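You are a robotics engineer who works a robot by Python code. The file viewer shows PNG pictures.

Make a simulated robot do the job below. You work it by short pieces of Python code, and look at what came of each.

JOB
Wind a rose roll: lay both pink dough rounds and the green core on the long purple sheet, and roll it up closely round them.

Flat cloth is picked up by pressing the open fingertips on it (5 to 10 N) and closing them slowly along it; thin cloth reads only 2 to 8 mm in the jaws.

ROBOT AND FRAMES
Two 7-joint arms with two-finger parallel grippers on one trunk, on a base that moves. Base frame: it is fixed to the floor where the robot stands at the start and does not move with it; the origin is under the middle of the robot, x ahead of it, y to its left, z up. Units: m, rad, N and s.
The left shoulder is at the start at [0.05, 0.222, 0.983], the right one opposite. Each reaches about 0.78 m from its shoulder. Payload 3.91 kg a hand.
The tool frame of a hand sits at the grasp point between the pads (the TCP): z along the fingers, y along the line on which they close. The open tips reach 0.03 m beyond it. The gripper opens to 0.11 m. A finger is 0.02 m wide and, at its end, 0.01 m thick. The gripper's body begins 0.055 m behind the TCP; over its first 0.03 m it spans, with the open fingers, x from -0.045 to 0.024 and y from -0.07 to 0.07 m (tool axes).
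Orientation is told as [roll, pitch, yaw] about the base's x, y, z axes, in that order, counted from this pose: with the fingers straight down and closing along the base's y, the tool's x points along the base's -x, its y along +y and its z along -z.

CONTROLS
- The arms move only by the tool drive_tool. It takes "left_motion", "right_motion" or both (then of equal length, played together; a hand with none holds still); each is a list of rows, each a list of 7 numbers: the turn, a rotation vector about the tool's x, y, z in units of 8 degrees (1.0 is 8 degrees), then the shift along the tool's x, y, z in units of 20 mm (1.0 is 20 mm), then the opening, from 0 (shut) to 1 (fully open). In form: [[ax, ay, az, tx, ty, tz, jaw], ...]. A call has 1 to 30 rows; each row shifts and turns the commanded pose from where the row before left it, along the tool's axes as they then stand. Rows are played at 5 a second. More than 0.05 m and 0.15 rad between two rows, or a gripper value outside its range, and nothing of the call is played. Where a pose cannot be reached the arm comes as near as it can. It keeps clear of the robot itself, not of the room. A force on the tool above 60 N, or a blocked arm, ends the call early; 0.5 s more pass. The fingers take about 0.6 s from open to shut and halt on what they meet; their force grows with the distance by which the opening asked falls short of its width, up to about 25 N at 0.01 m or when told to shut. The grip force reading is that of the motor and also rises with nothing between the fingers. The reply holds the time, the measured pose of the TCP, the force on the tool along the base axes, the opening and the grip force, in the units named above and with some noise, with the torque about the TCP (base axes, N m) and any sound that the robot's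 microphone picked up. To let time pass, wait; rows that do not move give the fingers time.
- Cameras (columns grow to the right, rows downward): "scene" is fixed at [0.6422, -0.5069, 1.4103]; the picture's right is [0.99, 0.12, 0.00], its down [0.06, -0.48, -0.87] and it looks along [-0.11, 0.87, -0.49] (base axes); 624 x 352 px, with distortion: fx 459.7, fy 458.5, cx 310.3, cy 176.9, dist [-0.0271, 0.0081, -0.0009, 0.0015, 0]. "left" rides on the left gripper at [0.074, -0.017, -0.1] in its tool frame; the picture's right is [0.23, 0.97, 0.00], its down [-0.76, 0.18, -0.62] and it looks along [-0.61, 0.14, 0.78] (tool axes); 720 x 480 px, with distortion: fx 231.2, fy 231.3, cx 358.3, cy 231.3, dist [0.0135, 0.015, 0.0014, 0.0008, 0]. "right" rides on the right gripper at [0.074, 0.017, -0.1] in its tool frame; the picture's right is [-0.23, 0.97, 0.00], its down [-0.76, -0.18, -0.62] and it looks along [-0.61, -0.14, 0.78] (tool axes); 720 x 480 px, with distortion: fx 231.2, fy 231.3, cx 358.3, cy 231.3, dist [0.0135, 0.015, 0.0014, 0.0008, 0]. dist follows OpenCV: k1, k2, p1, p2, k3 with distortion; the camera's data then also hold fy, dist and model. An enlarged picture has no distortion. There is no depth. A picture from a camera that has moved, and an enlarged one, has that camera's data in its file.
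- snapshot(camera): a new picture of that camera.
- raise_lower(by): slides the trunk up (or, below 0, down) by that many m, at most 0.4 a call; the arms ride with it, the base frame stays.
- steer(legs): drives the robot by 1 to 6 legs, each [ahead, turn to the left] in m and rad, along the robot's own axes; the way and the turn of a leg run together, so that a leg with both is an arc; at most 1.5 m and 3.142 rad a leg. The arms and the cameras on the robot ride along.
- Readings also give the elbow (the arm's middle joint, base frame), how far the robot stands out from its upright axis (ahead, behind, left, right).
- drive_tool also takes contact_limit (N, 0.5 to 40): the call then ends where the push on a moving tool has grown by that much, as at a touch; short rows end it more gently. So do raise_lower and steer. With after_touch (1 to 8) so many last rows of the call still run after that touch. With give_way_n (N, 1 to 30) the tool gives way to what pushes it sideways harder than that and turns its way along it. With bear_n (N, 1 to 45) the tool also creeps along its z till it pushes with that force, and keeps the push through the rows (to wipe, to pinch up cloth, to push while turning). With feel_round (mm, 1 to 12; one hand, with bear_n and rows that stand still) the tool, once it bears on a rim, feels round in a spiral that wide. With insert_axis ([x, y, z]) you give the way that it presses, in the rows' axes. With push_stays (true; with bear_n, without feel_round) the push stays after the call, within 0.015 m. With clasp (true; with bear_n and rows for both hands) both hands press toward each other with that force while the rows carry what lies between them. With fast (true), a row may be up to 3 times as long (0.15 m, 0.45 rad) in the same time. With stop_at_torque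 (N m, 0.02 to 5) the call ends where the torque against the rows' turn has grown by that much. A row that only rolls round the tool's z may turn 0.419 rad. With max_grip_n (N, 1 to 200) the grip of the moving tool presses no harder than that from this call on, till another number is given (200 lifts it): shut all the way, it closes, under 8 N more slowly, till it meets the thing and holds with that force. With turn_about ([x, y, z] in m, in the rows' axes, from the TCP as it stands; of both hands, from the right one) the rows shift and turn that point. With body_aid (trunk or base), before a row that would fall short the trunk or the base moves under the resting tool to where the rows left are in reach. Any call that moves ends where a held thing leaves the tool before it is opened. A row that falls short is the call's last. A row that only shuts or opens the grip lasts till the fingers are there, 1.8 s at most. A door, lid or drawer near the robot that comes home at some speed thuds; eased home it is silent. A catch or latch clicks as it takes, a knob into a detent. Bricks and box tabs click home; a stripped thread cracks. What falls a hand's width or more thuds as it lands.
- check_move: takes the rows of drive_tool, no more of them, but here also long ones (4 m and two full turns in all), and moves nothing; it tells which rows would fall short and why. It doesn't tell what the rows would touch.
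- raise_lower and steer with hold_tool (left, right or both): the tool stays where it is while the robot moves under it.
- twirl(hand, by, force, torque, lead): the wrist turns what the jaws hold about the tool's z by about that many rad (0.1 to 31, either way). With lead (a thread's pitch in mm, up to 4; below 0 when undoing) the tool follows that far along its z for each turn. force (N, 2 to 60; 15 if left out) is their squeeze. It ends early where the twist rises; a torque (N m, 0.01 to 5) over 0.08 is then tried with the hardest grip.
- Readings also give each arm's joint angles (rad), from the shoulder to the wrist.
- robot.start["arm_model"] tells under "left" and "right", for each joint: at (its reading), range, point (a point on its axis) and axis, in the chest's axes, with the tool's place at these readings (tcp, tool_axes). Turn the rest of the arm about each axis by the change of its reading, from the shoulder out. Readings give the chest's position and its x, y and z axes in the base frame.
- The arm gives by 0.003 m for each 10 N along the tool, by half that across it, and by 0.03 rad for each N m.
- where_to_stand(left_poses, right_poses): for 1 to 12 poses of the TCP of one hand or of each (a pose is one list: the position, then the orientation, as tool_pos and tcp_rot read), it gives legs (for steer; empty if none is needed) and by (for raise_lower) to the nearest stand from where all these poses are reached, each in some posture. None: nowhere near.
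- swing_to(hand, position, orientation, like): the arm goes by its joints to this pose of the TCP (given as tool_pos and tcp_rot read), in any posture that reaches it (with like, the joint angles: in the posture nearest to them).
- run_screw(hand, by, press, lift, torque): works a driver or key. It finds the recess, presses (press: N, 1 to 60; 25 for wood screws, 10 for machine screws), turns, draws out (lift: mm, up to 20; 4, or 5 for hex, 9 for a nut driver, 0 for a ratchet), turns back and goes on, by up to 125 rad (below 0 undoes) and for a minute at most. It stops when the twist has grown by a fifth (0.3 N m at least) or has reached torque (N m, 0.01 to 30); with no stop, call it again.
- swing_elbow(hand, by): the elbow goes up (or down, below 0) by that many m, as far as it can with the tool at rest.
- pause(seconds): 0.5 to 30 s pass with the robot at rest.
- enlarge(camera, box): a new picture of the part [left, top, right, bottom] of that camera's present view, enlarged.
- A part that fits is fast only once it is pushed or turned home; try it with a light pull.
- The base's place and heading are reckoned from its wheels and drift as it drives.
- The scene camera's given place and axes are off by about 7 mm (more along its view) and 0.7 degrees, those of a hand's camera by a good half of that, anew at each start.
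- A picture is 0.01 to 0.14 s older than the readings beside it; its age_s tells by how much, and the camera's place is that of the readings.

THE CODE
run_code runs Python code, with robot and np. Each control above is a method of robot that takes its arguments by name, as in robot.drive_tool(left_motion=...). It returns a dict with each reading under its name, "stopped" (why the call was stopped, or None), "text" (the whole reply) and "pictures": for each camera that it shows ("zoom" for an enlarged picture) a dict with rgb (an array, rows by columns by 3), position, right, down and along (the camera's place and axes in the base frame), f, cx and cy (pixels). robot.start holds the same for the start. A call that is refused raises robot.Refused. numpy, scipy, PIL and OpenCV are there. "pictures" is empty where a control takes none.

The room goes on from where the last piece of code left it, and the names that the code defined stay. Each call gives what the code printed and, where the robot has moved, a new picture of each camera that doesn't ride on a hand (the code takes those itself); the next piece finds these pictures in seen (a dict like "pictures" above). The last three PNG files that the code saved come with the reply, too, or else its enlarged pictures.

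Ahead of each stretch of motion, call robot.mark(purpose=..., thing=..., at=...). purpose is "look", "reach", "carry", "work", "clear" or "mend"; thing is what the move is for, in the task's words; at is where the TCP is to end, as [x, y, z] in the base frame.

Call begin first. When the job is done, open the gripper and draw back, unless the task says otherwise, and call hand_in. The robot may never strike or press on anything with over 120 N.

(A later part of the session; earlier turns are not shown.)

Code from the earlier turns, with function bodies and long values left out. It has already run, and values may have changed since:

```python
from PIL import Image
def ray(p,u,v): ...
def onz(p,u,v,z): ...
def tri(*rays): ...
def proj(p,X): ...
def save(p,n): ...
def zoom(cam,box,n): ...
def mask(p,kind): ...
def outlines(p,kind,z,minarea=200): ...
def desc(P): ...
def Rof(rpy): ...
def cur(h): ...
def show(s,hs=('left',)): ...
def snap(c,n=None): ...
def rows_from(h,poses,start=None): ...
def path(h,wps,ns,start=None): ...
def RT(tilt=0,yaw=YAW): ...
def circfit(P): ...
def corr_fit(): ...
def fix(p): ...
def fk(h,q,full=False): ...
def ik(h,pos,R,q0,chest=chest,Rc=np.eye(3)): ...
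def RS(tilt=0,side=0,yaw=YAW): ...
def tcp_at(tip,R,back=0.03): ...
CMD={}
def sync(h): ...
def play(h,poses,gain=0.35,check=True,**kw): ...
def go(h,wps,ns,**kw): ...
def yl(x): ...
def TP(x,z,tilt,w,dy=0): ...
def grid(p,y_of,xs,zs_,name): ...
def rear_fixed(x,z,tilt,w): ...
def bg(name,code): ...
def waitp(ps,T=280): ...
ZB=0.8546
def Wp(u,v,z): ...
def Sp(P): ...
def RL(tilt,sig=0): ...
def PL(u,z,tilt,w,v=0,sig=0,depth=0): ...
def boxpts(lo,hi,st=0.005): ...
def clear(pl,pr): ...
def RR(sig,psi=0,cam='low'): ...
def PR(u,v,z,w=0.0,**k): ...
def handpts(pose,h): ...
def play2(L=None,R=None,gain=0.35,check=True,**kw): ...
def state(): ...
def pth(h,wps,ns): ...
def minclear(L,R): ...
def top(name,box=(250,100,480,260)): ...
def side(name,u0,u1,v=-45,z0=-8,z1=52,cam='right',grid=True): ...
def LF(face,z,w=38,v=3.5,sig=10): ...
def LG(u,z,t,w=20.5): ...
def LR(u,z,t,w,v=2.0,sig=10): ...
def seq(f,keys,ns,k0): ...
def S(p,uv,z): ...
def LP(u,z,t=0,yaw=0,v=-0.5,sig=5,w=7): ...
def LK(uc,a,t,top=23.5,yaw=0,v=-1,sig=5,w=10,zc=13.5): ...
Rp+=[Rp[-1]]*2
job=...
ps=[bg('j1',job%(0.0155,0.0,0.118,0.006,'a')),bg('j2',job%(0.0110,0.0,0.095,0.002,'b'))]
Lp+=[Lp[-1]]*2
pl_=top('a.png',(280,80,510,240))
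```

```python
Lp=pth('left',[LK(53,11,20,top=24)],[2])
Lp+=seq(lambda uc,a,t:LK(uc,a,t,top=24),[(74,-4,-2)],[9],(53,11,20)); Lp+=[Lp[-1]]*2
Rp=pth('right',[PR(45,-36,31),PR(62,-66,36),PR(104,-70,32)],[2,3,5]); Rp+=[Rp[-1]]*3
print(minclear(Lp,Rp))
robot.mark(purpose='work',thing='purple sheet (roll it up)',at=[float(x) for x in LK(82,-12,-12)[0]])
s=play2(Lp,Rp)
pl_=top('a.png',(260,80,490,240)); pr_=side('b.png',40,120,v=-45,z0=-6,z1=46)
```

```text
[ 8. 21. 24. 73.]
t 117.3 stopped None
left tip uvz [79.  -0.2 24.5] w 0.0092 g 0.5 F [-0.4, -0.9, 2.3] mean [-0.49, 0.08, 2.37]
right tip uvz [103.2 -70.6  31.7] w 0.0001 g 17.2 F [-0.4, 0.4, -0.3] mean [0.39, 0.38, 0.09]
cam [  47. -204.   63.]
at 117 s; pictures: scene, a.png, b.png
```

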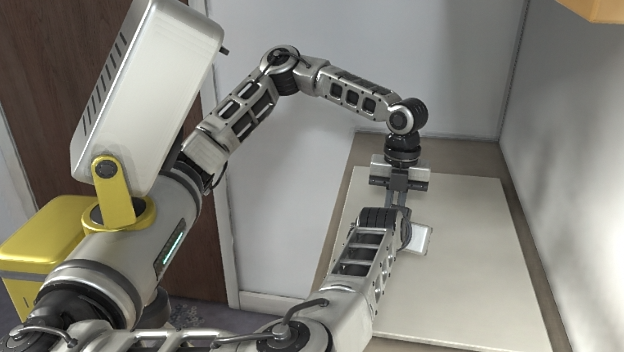

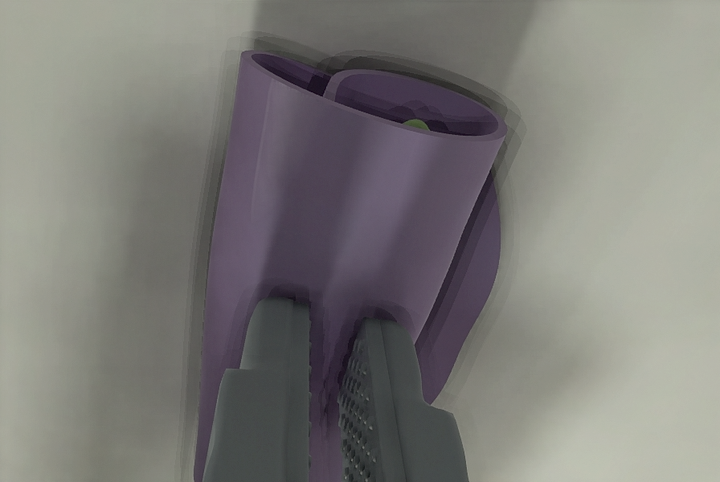

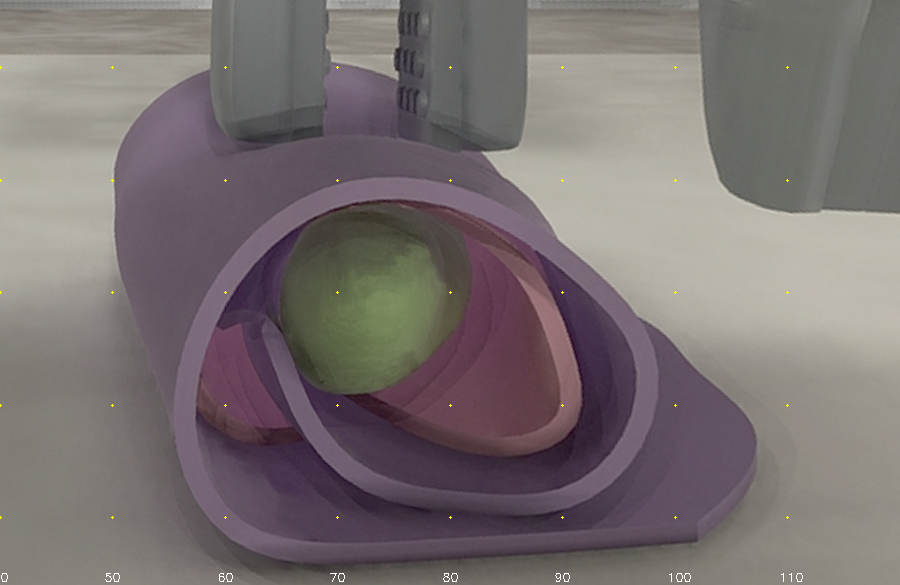

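```python
Lp=seq(lambda uc,a,t:LK(uc,a,t,top=25),[(87.5,-12,-17)],[6],(76,-3,-2)); Lp+=[Lp[-1]]*5
Rp=pth('right',[PR(88,-58,39),PR(82.5,-33,34),PR(82.5,-29,22)],[4,2,3]); Rp+=[Rp[-1]]*2
print(minclear(Lp,Rp))
s=play2(Lp,Rp)
pl_=top('a.png',(230,80,460,240)); pr_=side('b.png',45,135,v=-45,z0=-6,z1=46)
```

```text
[ 8. 31. 20. 79.]
t 119.6 stopped None
left tip uvz [101.8  -0.8  21.3] w 0.0094 g 0.6 F [-0.7, -0.4, 2.9] mean [-0.11, 0.09, 2.58]
right tip uvz [ 82.7 -28.   21.2] w 0.0001 g 17.1 F [-0.8, -1.0, 2.0] mean [-0.47, -1.27, 2.09]
cam [  28. -162.   54.]
at 120 s; pictures: scene, a.png, b.png
```

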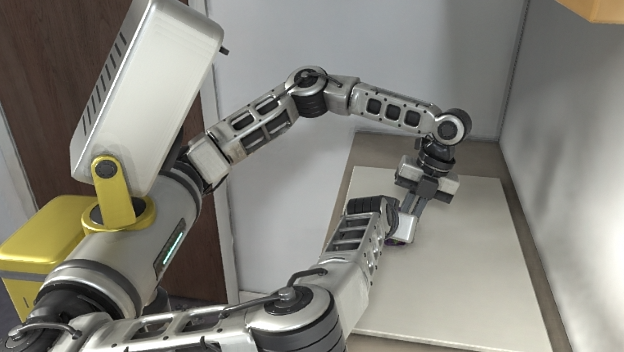

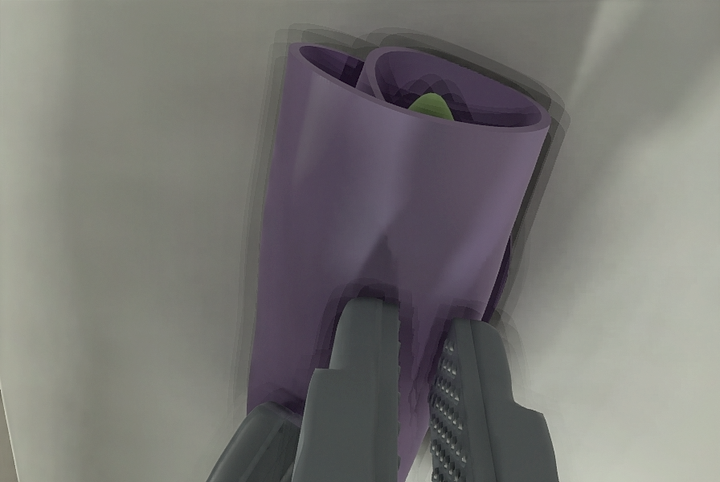

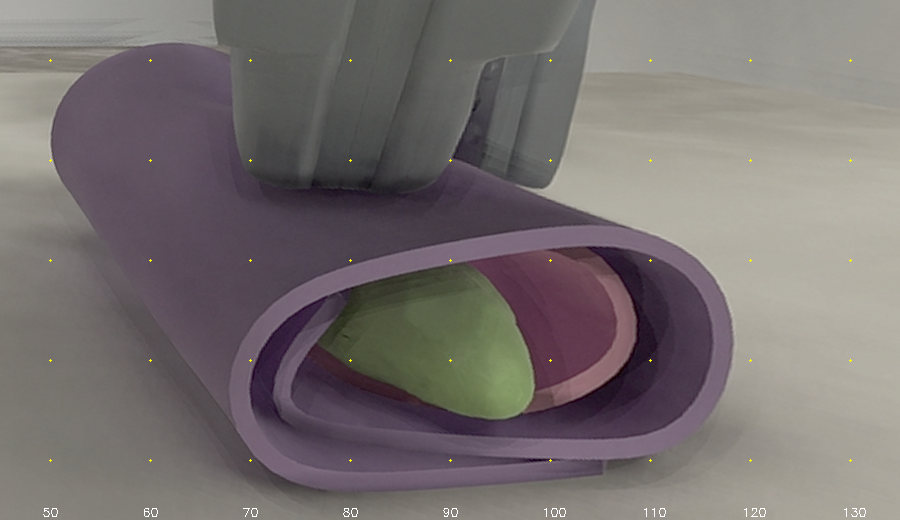

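```python
Lp=pth('left',[LP(102,32,-12,v=-1,w=10),LP(89,41,4,v=-1,w=10),LP(72,35,20,v=-1,w=10),LK(89,11,20,top=25.5)],[2,3,3,3])
Rp=[(*CMD['right'],0)]*len(Lp)
Lp+=[Lp[-1]]+seq(lambda uc,a,t:LK(uc,a,t,top=25.5),[(112,-5,-3)],[10],(89,11,20)); Lp+=[Lp[-1]]*2
Rp+=pth('right',[PR(83,-37,33),PR(100,-68,37),PR(140,-71,32)],[2,3,6]); Rp+=[Rp[-1]]*2
print(len(Lp),len(Rp),minclear(Lp,Rp))
robot.mark(purpose='work',thing='purple sheet (roll it up)',at=[float(x) for x in LK(118,-10,-6,top=25.5)[0]])
s=play2(Lp,Rp)
pl_=top('a.png',(260,80,490,240)); pr_=side('b.png',75,155,v=-45,z0=-6,z1=46)
```

```text
24 24 [ 4. 17. 19. 75.]
right hand would fall short: row 20, 21, 22 (row 20: joint 7 at its end (1 is at the shoulder); short by 0.005 m and 0.0 rad; another posture of the arm reaches the last pose; with body_aid the robot looks for a place from which the rows are in reach)
Traceback (most recent call last):
  File "code89", line 7, in <module>
    s=play2(Lp,Rp)
  File "code57", line 7, in play2
    if 'every row is in reach' not in t: print(t); raise RuntimeError('reach')
                                                   ^^^^^^^^^^^^^^^^^^^^^^^^^^^
RuntimeError: reach
at 120 s; pictures: scene
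```

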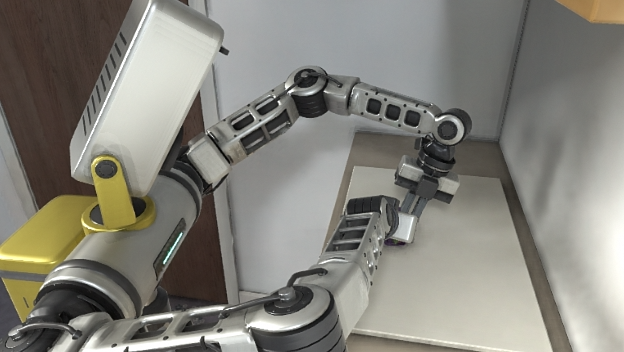

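```python
Rp=[(*CMD['right'],0)]*11
Rp+=pth('right',[PR(83,-37,33),PR(100,-68,37,psi=18),PR(132,-71,33,psi=22)],[2,3,6]); Rp+=[Rp[-1]]*2
print(len(Lp),len(Rp),minclear(Lp,Rp))
s=play2(Lp,Rp); print(s['right_joint angles'])
pl_=top('a.png',(260,80,490,240)); pr_=side('b.png',75,155,v=-45,z0=-6,z1=46)
```

```text
24 24 [ 4. 17. 19. 75.]
t 124.5 stopped None
left tip uvz [117.1  -2.3  25.3] w 0.0093 g 0.2 F [-0.2, -0.8, 1.9] mean [0.29, 0.85, 2.3]
right tip uvz [130.8 -70.6  33.3] w 0.0001 g 17.2 F [1.2, 0.5, -0.1] mean [-0.08, -0.23, 0.15]
[1.854, 0.124, -1.782, 1.475, -1.557, 0.531, -2.787]
cam [  61. -197.   66.]
at 125 s; pictures: scene, a.png, b.png
```

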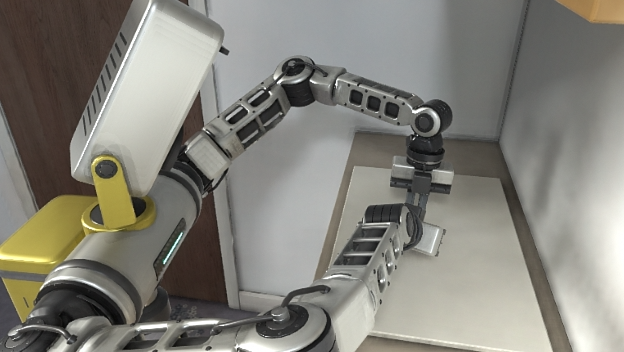

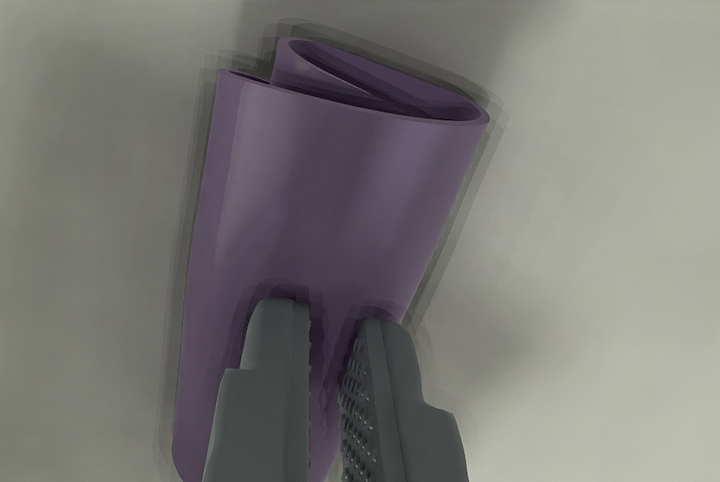

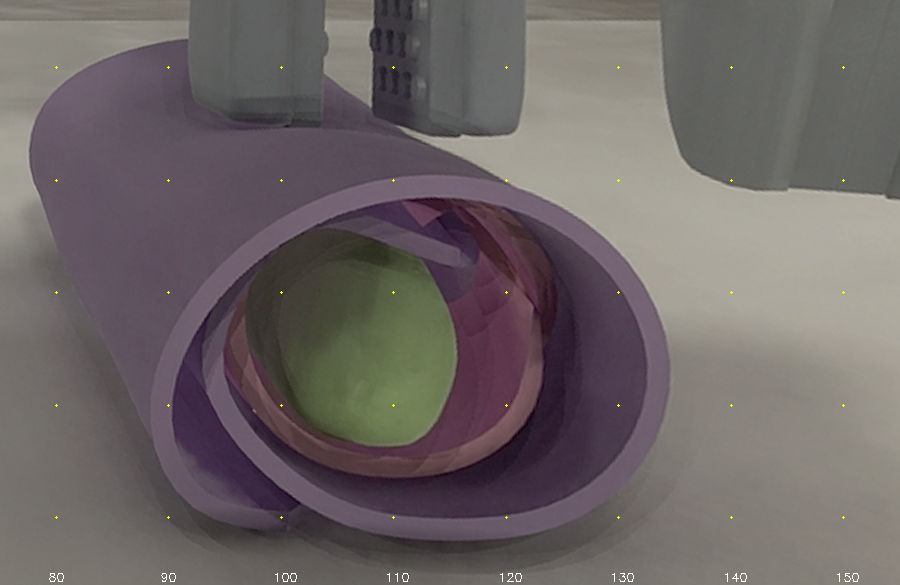

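```python
Lp=pth('left',[LK(116,-9,-5,top=26)],[4]); Lp+=[Lp[-1]]*6
Rp=pth('right',[PR(78,-73,30,psi=16),PR(66,-50,20),PR(67,-31,15)],[5,3,2])
print(minclear(Lp,Rp))
s=play2(Lp,Rp)
pl_=top('a.png',(250,80,480,240)); pr_=side('b.png',60,150,v=-45,z0=-6,z1=46)
def edges(p):
    for P in outlines(p,'purple',ZB+0.015,3000):
        Q=Sp(P); print([ (int(v0),Q[np.abs(Q[:,1]-v0)<1.5,0].min().round(1),Q[np.abs(Q[:,1]-v0)<1.5,0].max().round(1)) for v0 in(35,20,5,-10,-25,-40) if (np.abs(Q[:,1]-v0)<1.5).any()])
edges(pl_)
```

```text
[ 32.  44.  13. 101.]
t 126.9 stopped None
left tip uvz [126.2  -2.4  24.9] w 0.0093 g 0.3 F [-0.6, -0.2, 1.2] mean None
right tip uvz [ 67.  -32.6  15.9] w 0.0001 g 17.1 F [0.2, -0.9, 0.4] mean None
cam [  12. -163.   48.]
[(35, np.float64(93.3), np.float64(138.2)), (20, np.float64(93.0), np.float64(137.5)), (5, np.float64(92.5), np.float64(138.8)), (-10, np.float64(92.5), np.float64(135.7)), (-25, np.float64(93.9), np.float64(136.3)), (-40, np.float64(94.8), np.float64(133.9))]
[]
at 127 s; pictures: scene, a.png, b.png
```

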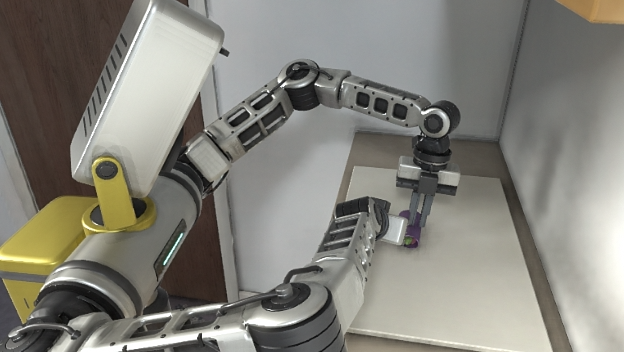

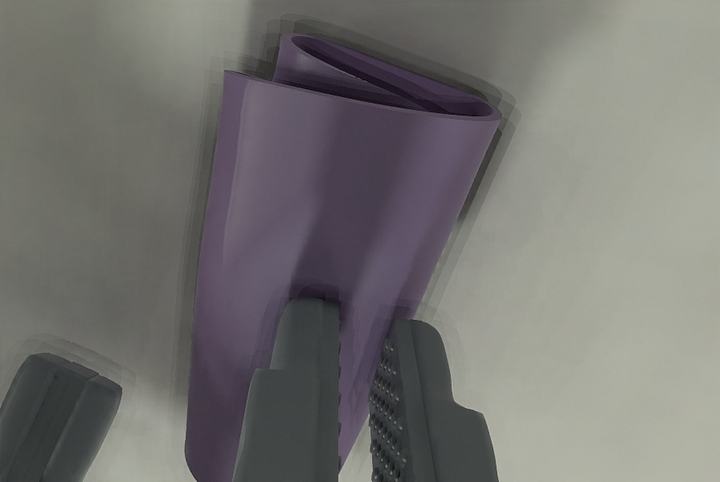

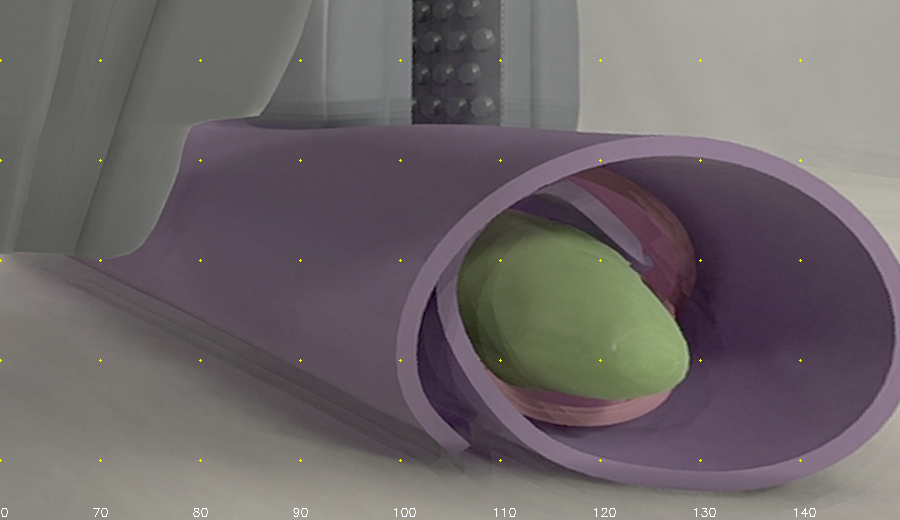

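```python
Lp=pth('left',[LP(125.5,34,-5,v=-1.5,w=10),LP(121,52,0,v=0,w=30)],[7,3]); Lp+=[Lp[-1]]*3
robot.mark(purpose='clear',thing='the roll',at=[float(x) for x in Lp[-1][0]])
s=play2(Lp,None)
pl_=top('a.png',(250,60,480,220)); pr_=side('b.png',60,160,v=-45,z0=-6,z1=50); edges(pl_)
zs=zoom('scene',[380,200,440,255],'c.png')
```

```text
t 129.6 stopped None
left tip uvz [121.7   0.7  50.7] w 0.0297 g 0.1 F [-0.4, -0.9, 0.3] mean [-0.28, -0.22, 0.11]
right tip uvz [ 66.9 -32.7  15.8] w 0.0001 g 18.0 F [-0.1, -0.8, 0.1] mean [0.09, 0.0, 0.01]
cam [  12. -163.   48.]
[(35, np.float64(78.5), np.float64(120.2)), (20, np.float64(78.5), np.float64(119.2)), (5, np.float64(78.9), np.float64(117.5)), (-10, np.float64(77.8), np.float64(116.4)), (-25, np.float64(77.8), np.float64(113.5)), (-40, np.float64(77.5), np.float64(85.8))]
[]
at 130 s; pictures: scene, a.png, b.png, c.png
```

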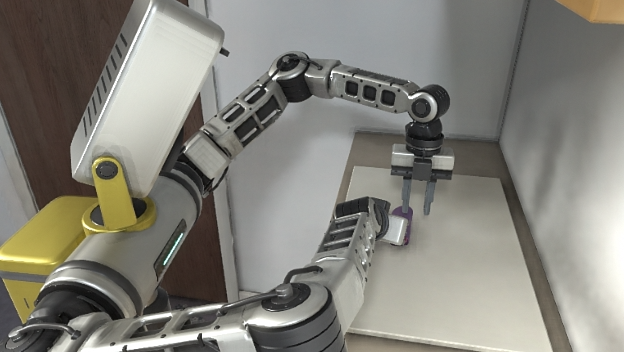

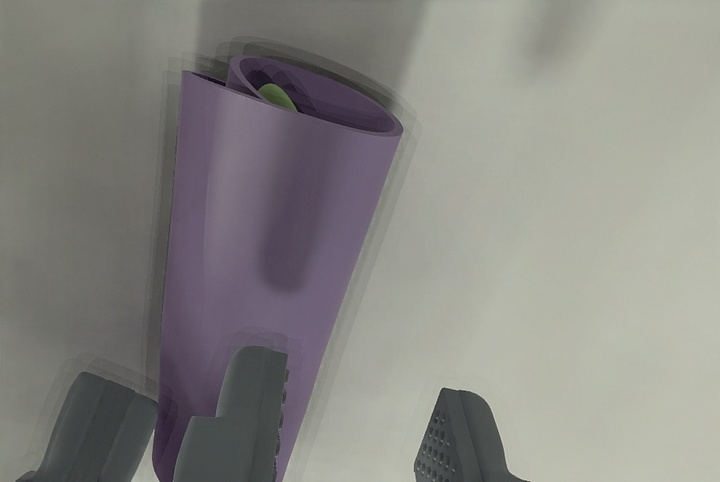

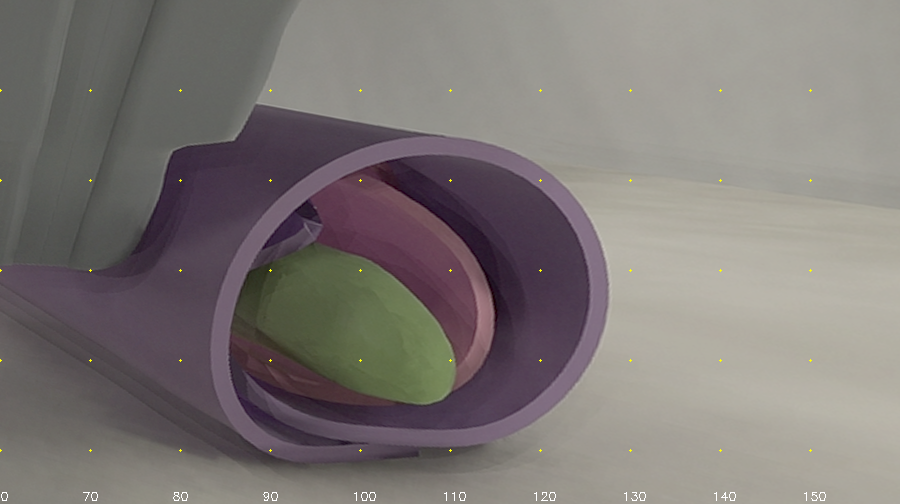

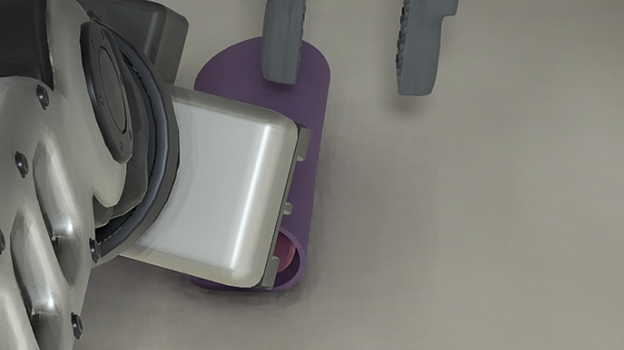

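```python
job='''
from dlib import *
m=dsim.Sim(ky=380.,ell=%f,mu_d=0.6,mur=0.04,Rc=0.0135,relax=0.0); dsim.prewind(m,0.128); m.Rc=0.009; m.c[1]=0.0165
cx=m.c[0]*1e3; m.T=0.25; x0=cx+25-250; m.hand[:4]=[x0*1e-3,m.x[:,1].max()+0.0005,0,0]; m.hand[4:]=[0.1,0.09]
m.move(x0,25.5,0,0,0.08,False); m.wait(0.1,False)
z=25.5; saves=[]; k=0; D=(-2,3,7,11,15)
for i in range(1,130):
    z+=np.clip((m.ff[1,1]-0.7)*0.5,-0.4,0.4)
    m.move(x0+2*i,z,0,0,0.025,False)
    mid=(m.x[:63,0].min()+m.x[:50,0].max())/2*1e3; d=mid-186
    if k<5 and d>D[k]: saves.append(m.fork()); k+=1
    if k==5: break
fr=[]
for q,d in zip(saves,D):
    h=q.hand*1e3; q.shot('d=%%d'%%d); q.move(h[0],h[1]+14,0,0,1.0); q.wait(0.7); fr+=q.frames
dsim.sheet(fr,'%s.png')
'''
ps=[bg('j1',job%(0.013,'a')),bg('j2',job%(0.016,'b'))]
waitp(ps); print(open('j1.log').read(),open('j2.log').read())
Image.open('a.png').save('a.png'); Image.open('b.png').save('b.png')
pr_=side('c.png',70,140,v=-45,z0=-6,z1=44)
```

```text
[0, 0] 108
 
cam [  12. -163.   48.]
at 130 s; pictures: a.png, b.png, c.png
```

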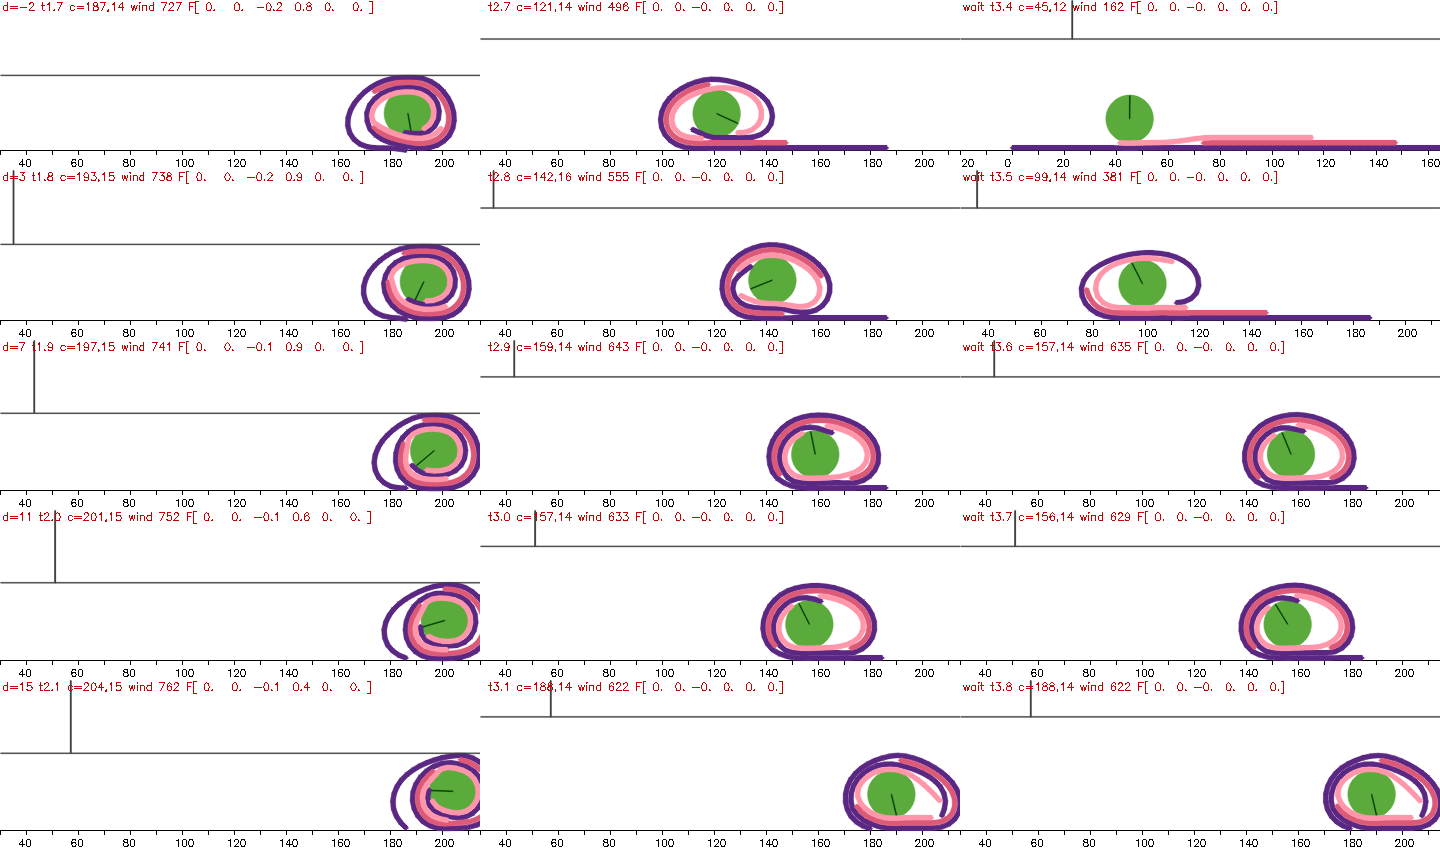

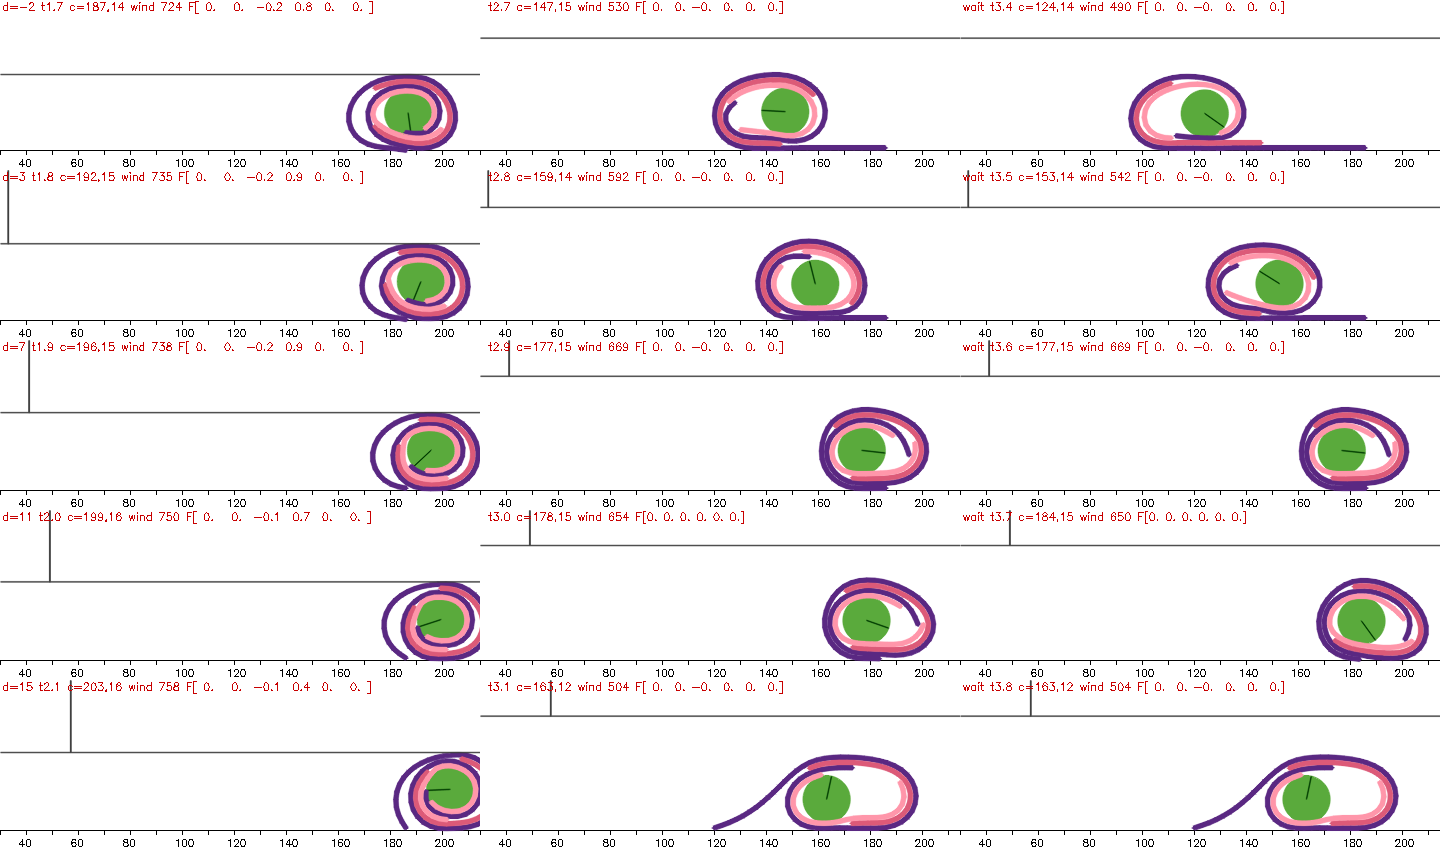

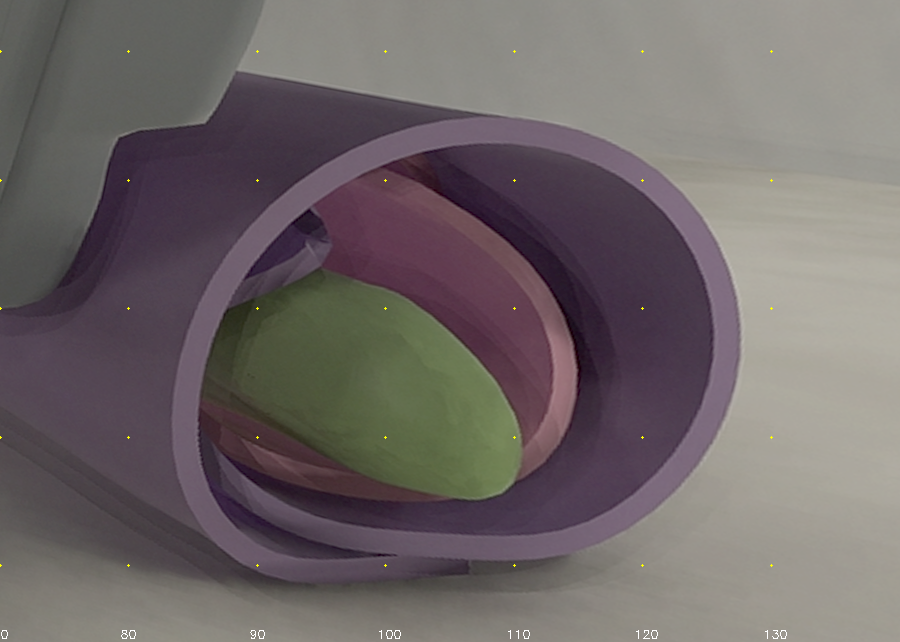

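```python
import inspect
side('s_now.png',50,160)
top('t_now.png',(250,80,480,240))
zoom('scene',[380,200,440,255],'z_now.png')
```

```text
cam [  12. -163.   48.]
at 130 s; pictures: s_now.png, t_now.png, z_now.png
```

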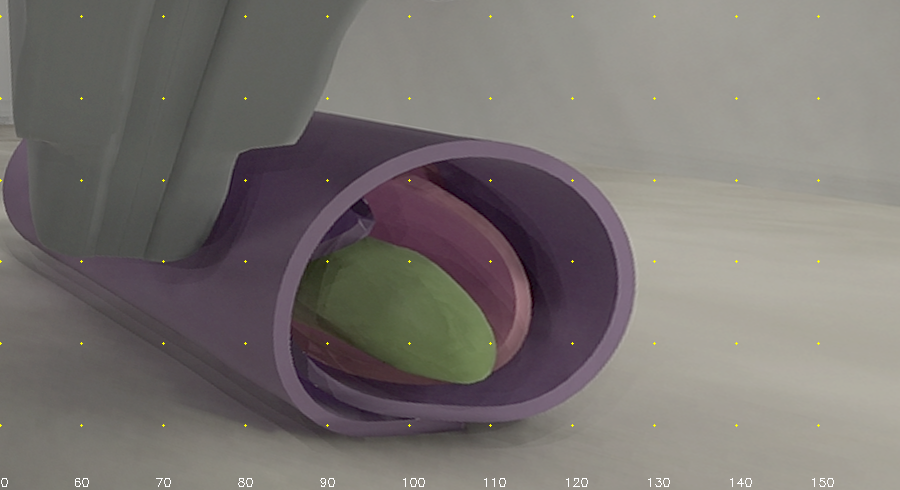

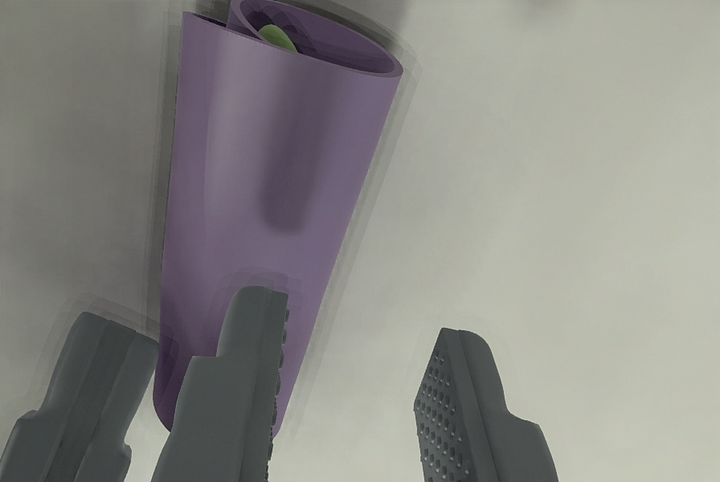

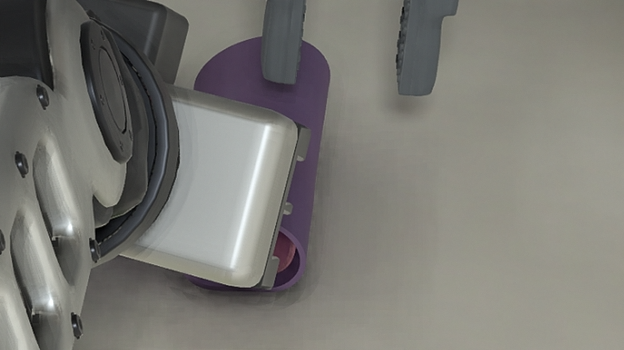

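```python
import os
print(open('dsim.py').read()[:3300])
import glob
fs=sorted(glob.glob('*.py'),key=os.path.getmtime); print(fs[-12:])
print(open(fs[-1]).read())
side('s_a.png',78,132,z0=-6,z1=40,grid=False)
top('t_a.png',(295,72,395,125))
```

```text
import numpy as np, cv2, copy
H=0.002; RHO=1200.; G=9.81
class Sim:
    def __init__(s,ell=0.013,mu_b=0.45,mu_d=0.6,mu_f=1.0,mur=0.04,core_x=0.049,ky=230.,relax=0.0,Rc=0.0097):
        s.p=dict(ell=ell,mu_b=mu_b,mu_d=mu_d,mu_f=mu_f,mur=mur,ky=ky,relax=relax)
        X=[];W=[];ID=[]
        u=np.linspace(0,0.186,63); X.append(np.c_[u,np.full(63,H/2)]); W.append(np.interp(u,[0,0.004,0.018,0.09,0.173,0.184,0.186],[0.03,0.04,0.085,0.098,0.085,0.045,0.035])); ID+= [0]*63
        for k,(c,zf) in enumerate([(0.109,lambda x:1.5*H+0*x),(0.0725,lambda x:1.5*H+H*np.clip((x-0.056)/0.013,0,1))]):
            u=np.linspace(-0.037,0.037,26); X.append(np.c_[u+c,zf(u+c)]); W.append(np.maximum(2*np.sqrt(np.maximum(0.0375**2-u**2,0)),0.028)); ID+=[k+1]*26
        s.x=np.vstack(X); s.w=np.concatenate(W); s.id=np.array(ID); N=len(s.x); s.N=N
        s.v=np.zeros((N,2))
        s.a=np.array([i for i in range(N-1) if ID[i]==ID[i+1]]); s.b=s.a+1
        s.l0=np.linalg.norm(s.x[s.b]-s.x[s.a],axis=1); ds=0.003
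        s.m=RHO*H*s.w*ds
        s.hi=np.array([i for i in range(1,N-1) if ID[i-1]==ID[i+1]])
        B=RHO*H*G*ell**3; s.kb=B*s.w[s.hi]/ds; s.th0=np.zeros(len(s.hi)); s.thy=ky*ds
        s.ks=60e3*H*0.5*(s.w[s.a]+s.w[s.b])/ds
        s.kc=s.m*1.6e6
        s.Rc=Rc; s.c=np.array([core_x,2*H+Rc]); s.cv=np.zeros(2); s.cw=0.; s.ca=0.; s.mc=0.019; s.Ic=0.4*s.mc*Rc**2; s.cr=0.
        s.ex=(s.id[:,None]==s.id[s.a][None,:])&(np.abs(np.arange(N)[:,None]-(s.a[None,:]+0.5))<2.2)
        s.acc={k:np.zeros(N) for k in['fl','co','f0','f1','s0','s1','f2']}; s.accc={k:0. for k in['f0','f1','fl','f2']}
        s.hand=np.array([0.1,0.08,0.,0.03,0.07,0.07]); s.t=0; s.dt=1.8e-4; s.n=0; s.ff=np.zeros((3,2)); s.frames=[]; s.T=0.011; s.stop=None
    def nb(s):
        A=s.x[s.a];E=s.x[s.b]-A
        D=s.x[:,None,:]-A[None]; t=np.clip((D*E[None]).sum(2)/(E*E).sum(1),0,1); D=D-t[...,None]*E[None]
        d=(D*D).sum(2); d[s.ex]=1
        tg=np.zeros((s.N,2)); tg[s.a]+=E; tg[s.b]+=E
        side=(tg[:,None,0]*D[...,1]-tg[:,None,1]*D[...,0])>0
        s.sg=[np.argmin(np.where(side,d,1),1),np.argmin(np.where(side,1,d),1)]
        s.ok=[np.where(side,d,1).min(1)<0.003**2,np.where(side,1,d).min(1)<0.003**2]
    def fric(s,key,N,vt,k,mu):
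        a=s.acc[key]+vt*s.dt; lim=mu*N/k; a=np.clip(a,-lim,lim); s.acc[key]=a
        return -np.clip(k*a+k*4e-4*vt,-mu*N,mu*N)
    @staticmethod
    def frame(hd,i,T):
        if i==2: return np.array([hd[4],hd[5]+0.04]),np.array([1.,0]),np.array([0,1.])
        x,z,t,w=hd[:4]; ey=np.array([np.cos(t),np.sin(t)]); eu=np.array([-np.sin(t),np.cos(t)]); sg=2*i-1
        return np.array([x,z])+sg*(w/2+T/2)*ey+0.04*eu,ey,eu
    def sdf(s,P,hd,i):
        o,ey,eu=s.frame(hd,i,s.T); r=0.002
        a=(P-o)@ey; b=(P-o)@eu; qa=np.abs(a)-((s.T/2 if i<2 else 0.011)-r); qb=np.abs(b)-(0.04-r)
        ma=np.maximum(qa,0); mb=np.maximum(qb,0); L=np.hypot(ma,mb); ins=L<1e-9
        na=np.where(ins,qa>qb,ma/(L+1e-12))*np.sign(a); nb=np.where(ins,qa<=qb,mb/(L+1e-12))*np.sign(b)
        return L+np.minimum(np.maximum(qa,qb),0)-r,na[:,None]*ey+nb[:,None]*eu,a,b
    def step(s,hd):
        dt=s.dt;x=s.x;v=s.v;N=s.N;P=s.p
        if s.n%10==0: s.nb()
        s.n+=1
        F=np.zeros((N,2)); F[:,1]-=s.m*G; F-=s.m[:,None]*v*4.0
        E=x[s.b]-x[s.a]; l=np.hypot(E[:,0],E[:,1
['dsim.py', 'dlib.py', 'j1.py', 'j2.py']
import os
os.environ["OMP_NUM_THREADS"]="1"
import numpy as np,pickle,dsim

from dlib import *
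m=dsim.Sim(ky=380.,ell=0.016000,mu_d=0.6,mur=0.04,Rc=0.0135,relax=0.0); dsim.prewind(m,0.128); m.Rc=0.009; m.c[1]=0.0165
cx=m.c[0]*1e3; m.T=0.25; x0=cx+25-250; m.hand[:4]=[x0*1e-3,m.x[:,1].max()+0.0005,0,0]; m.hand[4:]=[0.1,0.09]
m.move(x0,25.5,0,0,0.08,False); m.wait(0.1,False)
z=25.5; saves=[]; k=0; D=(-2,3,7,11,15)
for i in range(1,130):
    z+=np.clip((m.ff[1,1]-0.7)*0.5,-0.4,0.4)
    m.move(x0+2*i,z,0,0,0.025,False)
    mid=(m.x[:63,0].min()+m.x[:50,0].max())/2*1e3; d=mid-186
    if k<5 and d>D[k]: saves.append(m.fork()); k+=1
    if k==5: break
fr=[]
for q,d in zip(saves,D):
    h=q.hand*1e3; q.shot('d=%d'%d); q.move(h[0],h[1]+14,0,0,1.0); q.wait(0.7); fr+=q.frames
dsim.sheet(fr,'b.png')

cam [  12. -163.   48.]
at 130 s; pictures: s_a.png, t_a.png
```

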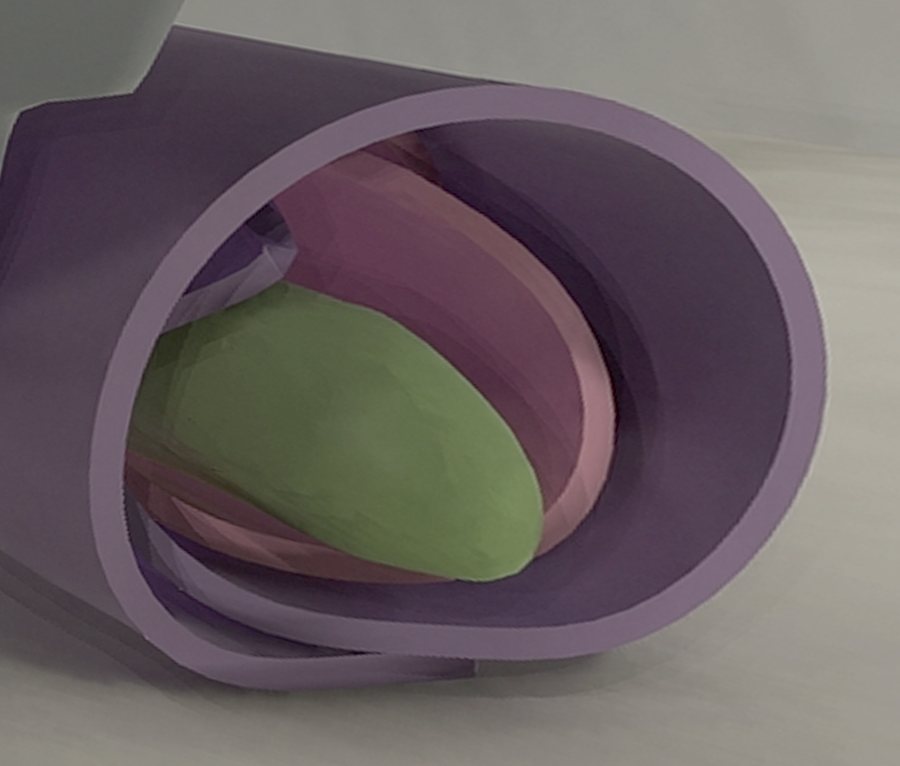

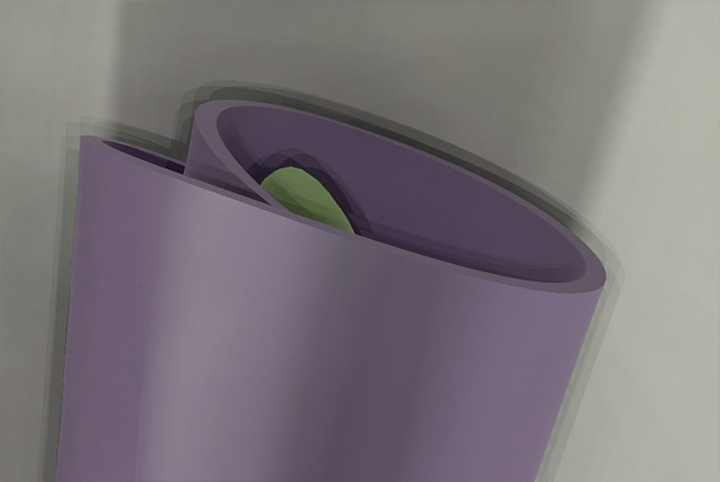

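```python
p=top('t_a.png',(295,72,395,125))
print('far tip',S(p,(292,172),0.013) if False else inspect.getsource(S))
for z in (10,13): print(Sp(hit(p,(292,175),ZB+z*1e-3)) if 'hit' in globals() else '')
uc=98
La=pth('left',[LP(uc-10,43,14,w=12),LP(uc-16,33,20,w=10),LK(uc,11,20,top=25.5)],[4,2,4])
Ls=seq(lambda uc,a,t:LK(uc,a,t,top=25.5),[(uc+23,-5,-3),(uc+26,-7,-5)],[10,2],(uc,11,20))
R0=(*CMD['right'],0)
print(Sp(CMD['right'][0]),Sp(PR(67,-32.7,15.8)[0]),Sp(PR(65,-31,15)[0]))
Rs=pth('right',[PR(66,-31,15),PR(85,-31,15,psi=18)],[3,9])
print(minclear(La,[R0]*len(La)),minclear(Ls,Rs))
```

```text
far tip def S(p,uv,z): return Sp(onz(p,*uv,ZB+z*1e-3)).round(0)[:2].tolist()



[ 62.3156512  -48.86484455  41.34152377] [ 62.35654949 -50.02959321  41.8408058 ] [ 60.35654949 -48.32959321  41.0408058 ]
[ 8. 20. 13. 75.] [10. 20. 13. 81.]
at 130 s; pictures: t_a.png
```

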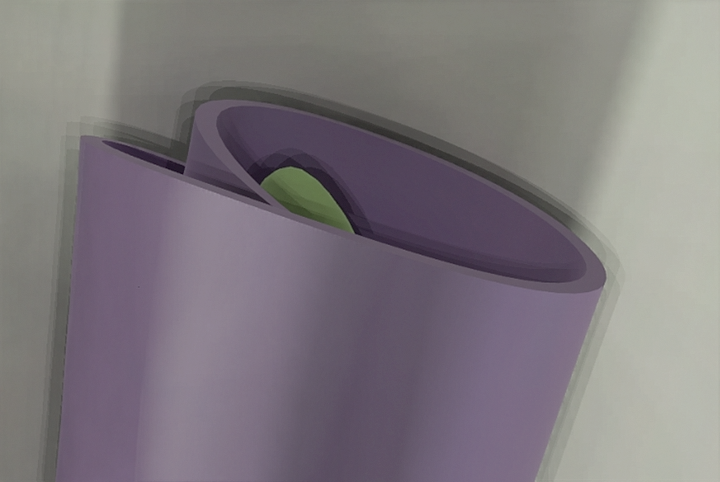

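```python
for z in (10,13): print('core far tip',z,S(p,(292,172),z))
print('far end rear outer',S(p,(82,137),17),'inner rear',S(p,(196,112),15),'front',S(p,(604,278),17))
pl_=top('t_now.png',(250,80,480,240)); edges(pl_)
```

```text
core far tip 10 [95.0, 48.0]
core far tip 13 [95.0, 49.0]
far end rear outer [79.0, 48.0] inner rear [87.0, 52.0] front [123.0, 48.0]
[(35, np.float64(78.6), np.float64(120.1)), (20, np.float64(78.5), np.float64(119.4)), (5, np.float64(78.8), np.float64(118.0)), (-10, np.float64(77.8), np.float64(116.3)), (-25, np.float64(77.8), np.float64(114.8)), (-40, np.float64(77.3), np.float64(85.6))]
[]
at 130 s; pictures: t_now.png
```

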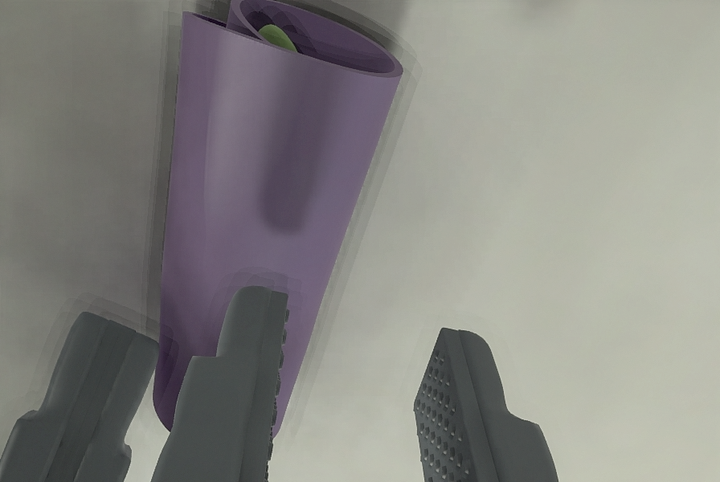

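```python
robot.mark(purpose='work',thing='purple sheet (roll it onto its seam)',at=[float(x) for x in Ls[-1][0]])
Lp=La+Ls+[Ls[-1]]*2
Rw=pth('right',[PR(67,-32.7,15.8),PR(84,-31,15,psi=18)],[2,10])
Rp=[R0]*len(La)+Rw+[Rw[-1]]*2
print(len(Lp),minclear(Lp,Rp))
play2(Lp,Rp)
side('s1.png',80,170); pl_=top('t1.png',(250,80,480,240)); edges(pl_)
```

```text
24 [ 8. 20. 13. 75.]
t 134.7 stopped None
left tip uvz [132.7  -1.7  23.2] w 0.01 g 0.8 F [-0.1, -0.1, 1.5] mean [-0.5, 0.36, 1.35]
right tip uvz [ 85.8 -30.6  13.7] w 0.0001 g 17.6 F [-0.6, 0.3, 0.1] mean [0.21, 0.26, 0.16]
cam [  24. -161.   46.]
[(35, np.float64(103.3), np.float64(145.9)), (20, np.float64(102.7), np.float64(143.8)), (5, np.float64(101.4), np.float64(146.8)), (-10, np.float64(101.3), np.float64(142.5)), (-25, np.float64(101.7), np.float64(144.1)), (-40, np.float64(101.9), np.float64(142.6))]
[]
at 135 s; pictures: scene, s1.png, t1.png
```

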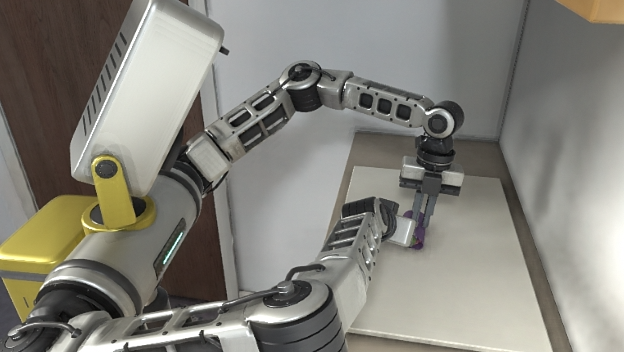

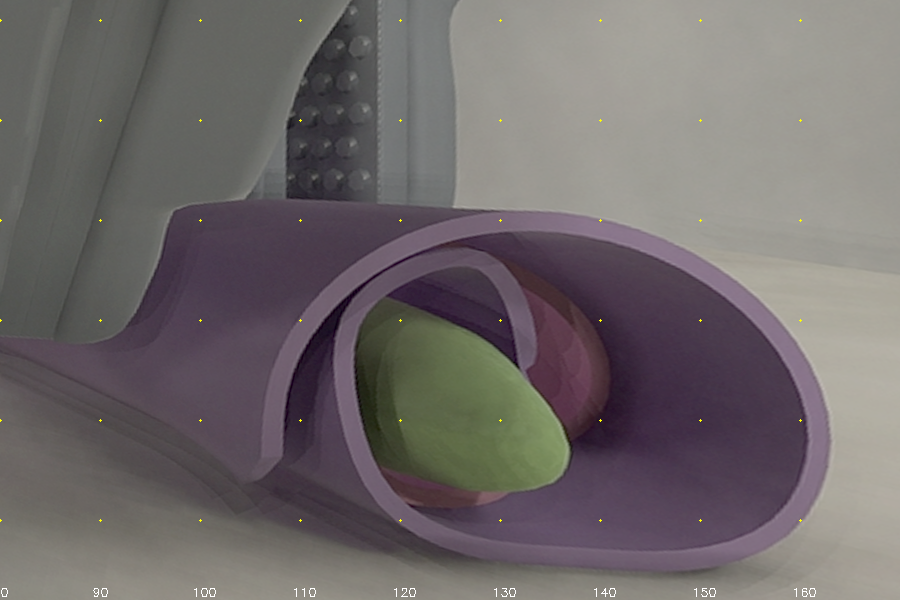

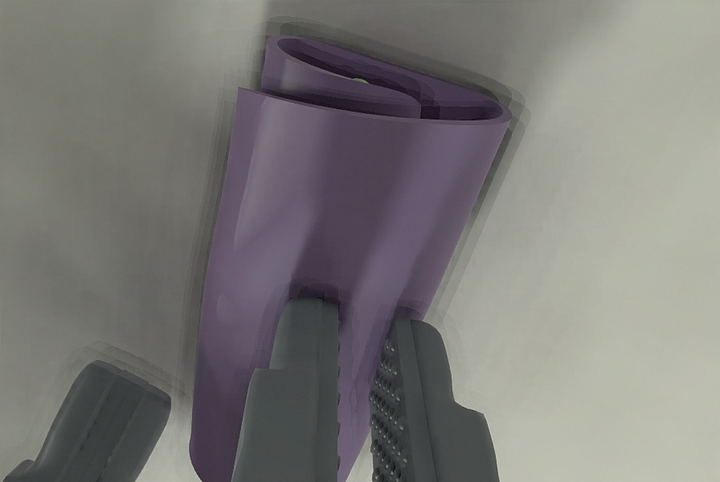

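```python
side('s2.png',85,135,v=-20,z0=-10,z1=25)
p=top('t2.png',(300,85,440,160))
zoom('scene',[390,200,450,255],'z2.png')
```

```text
cam [  24. -161.   46.]
at 135 s; pictures: s2.png, t2.png, z2.png
```

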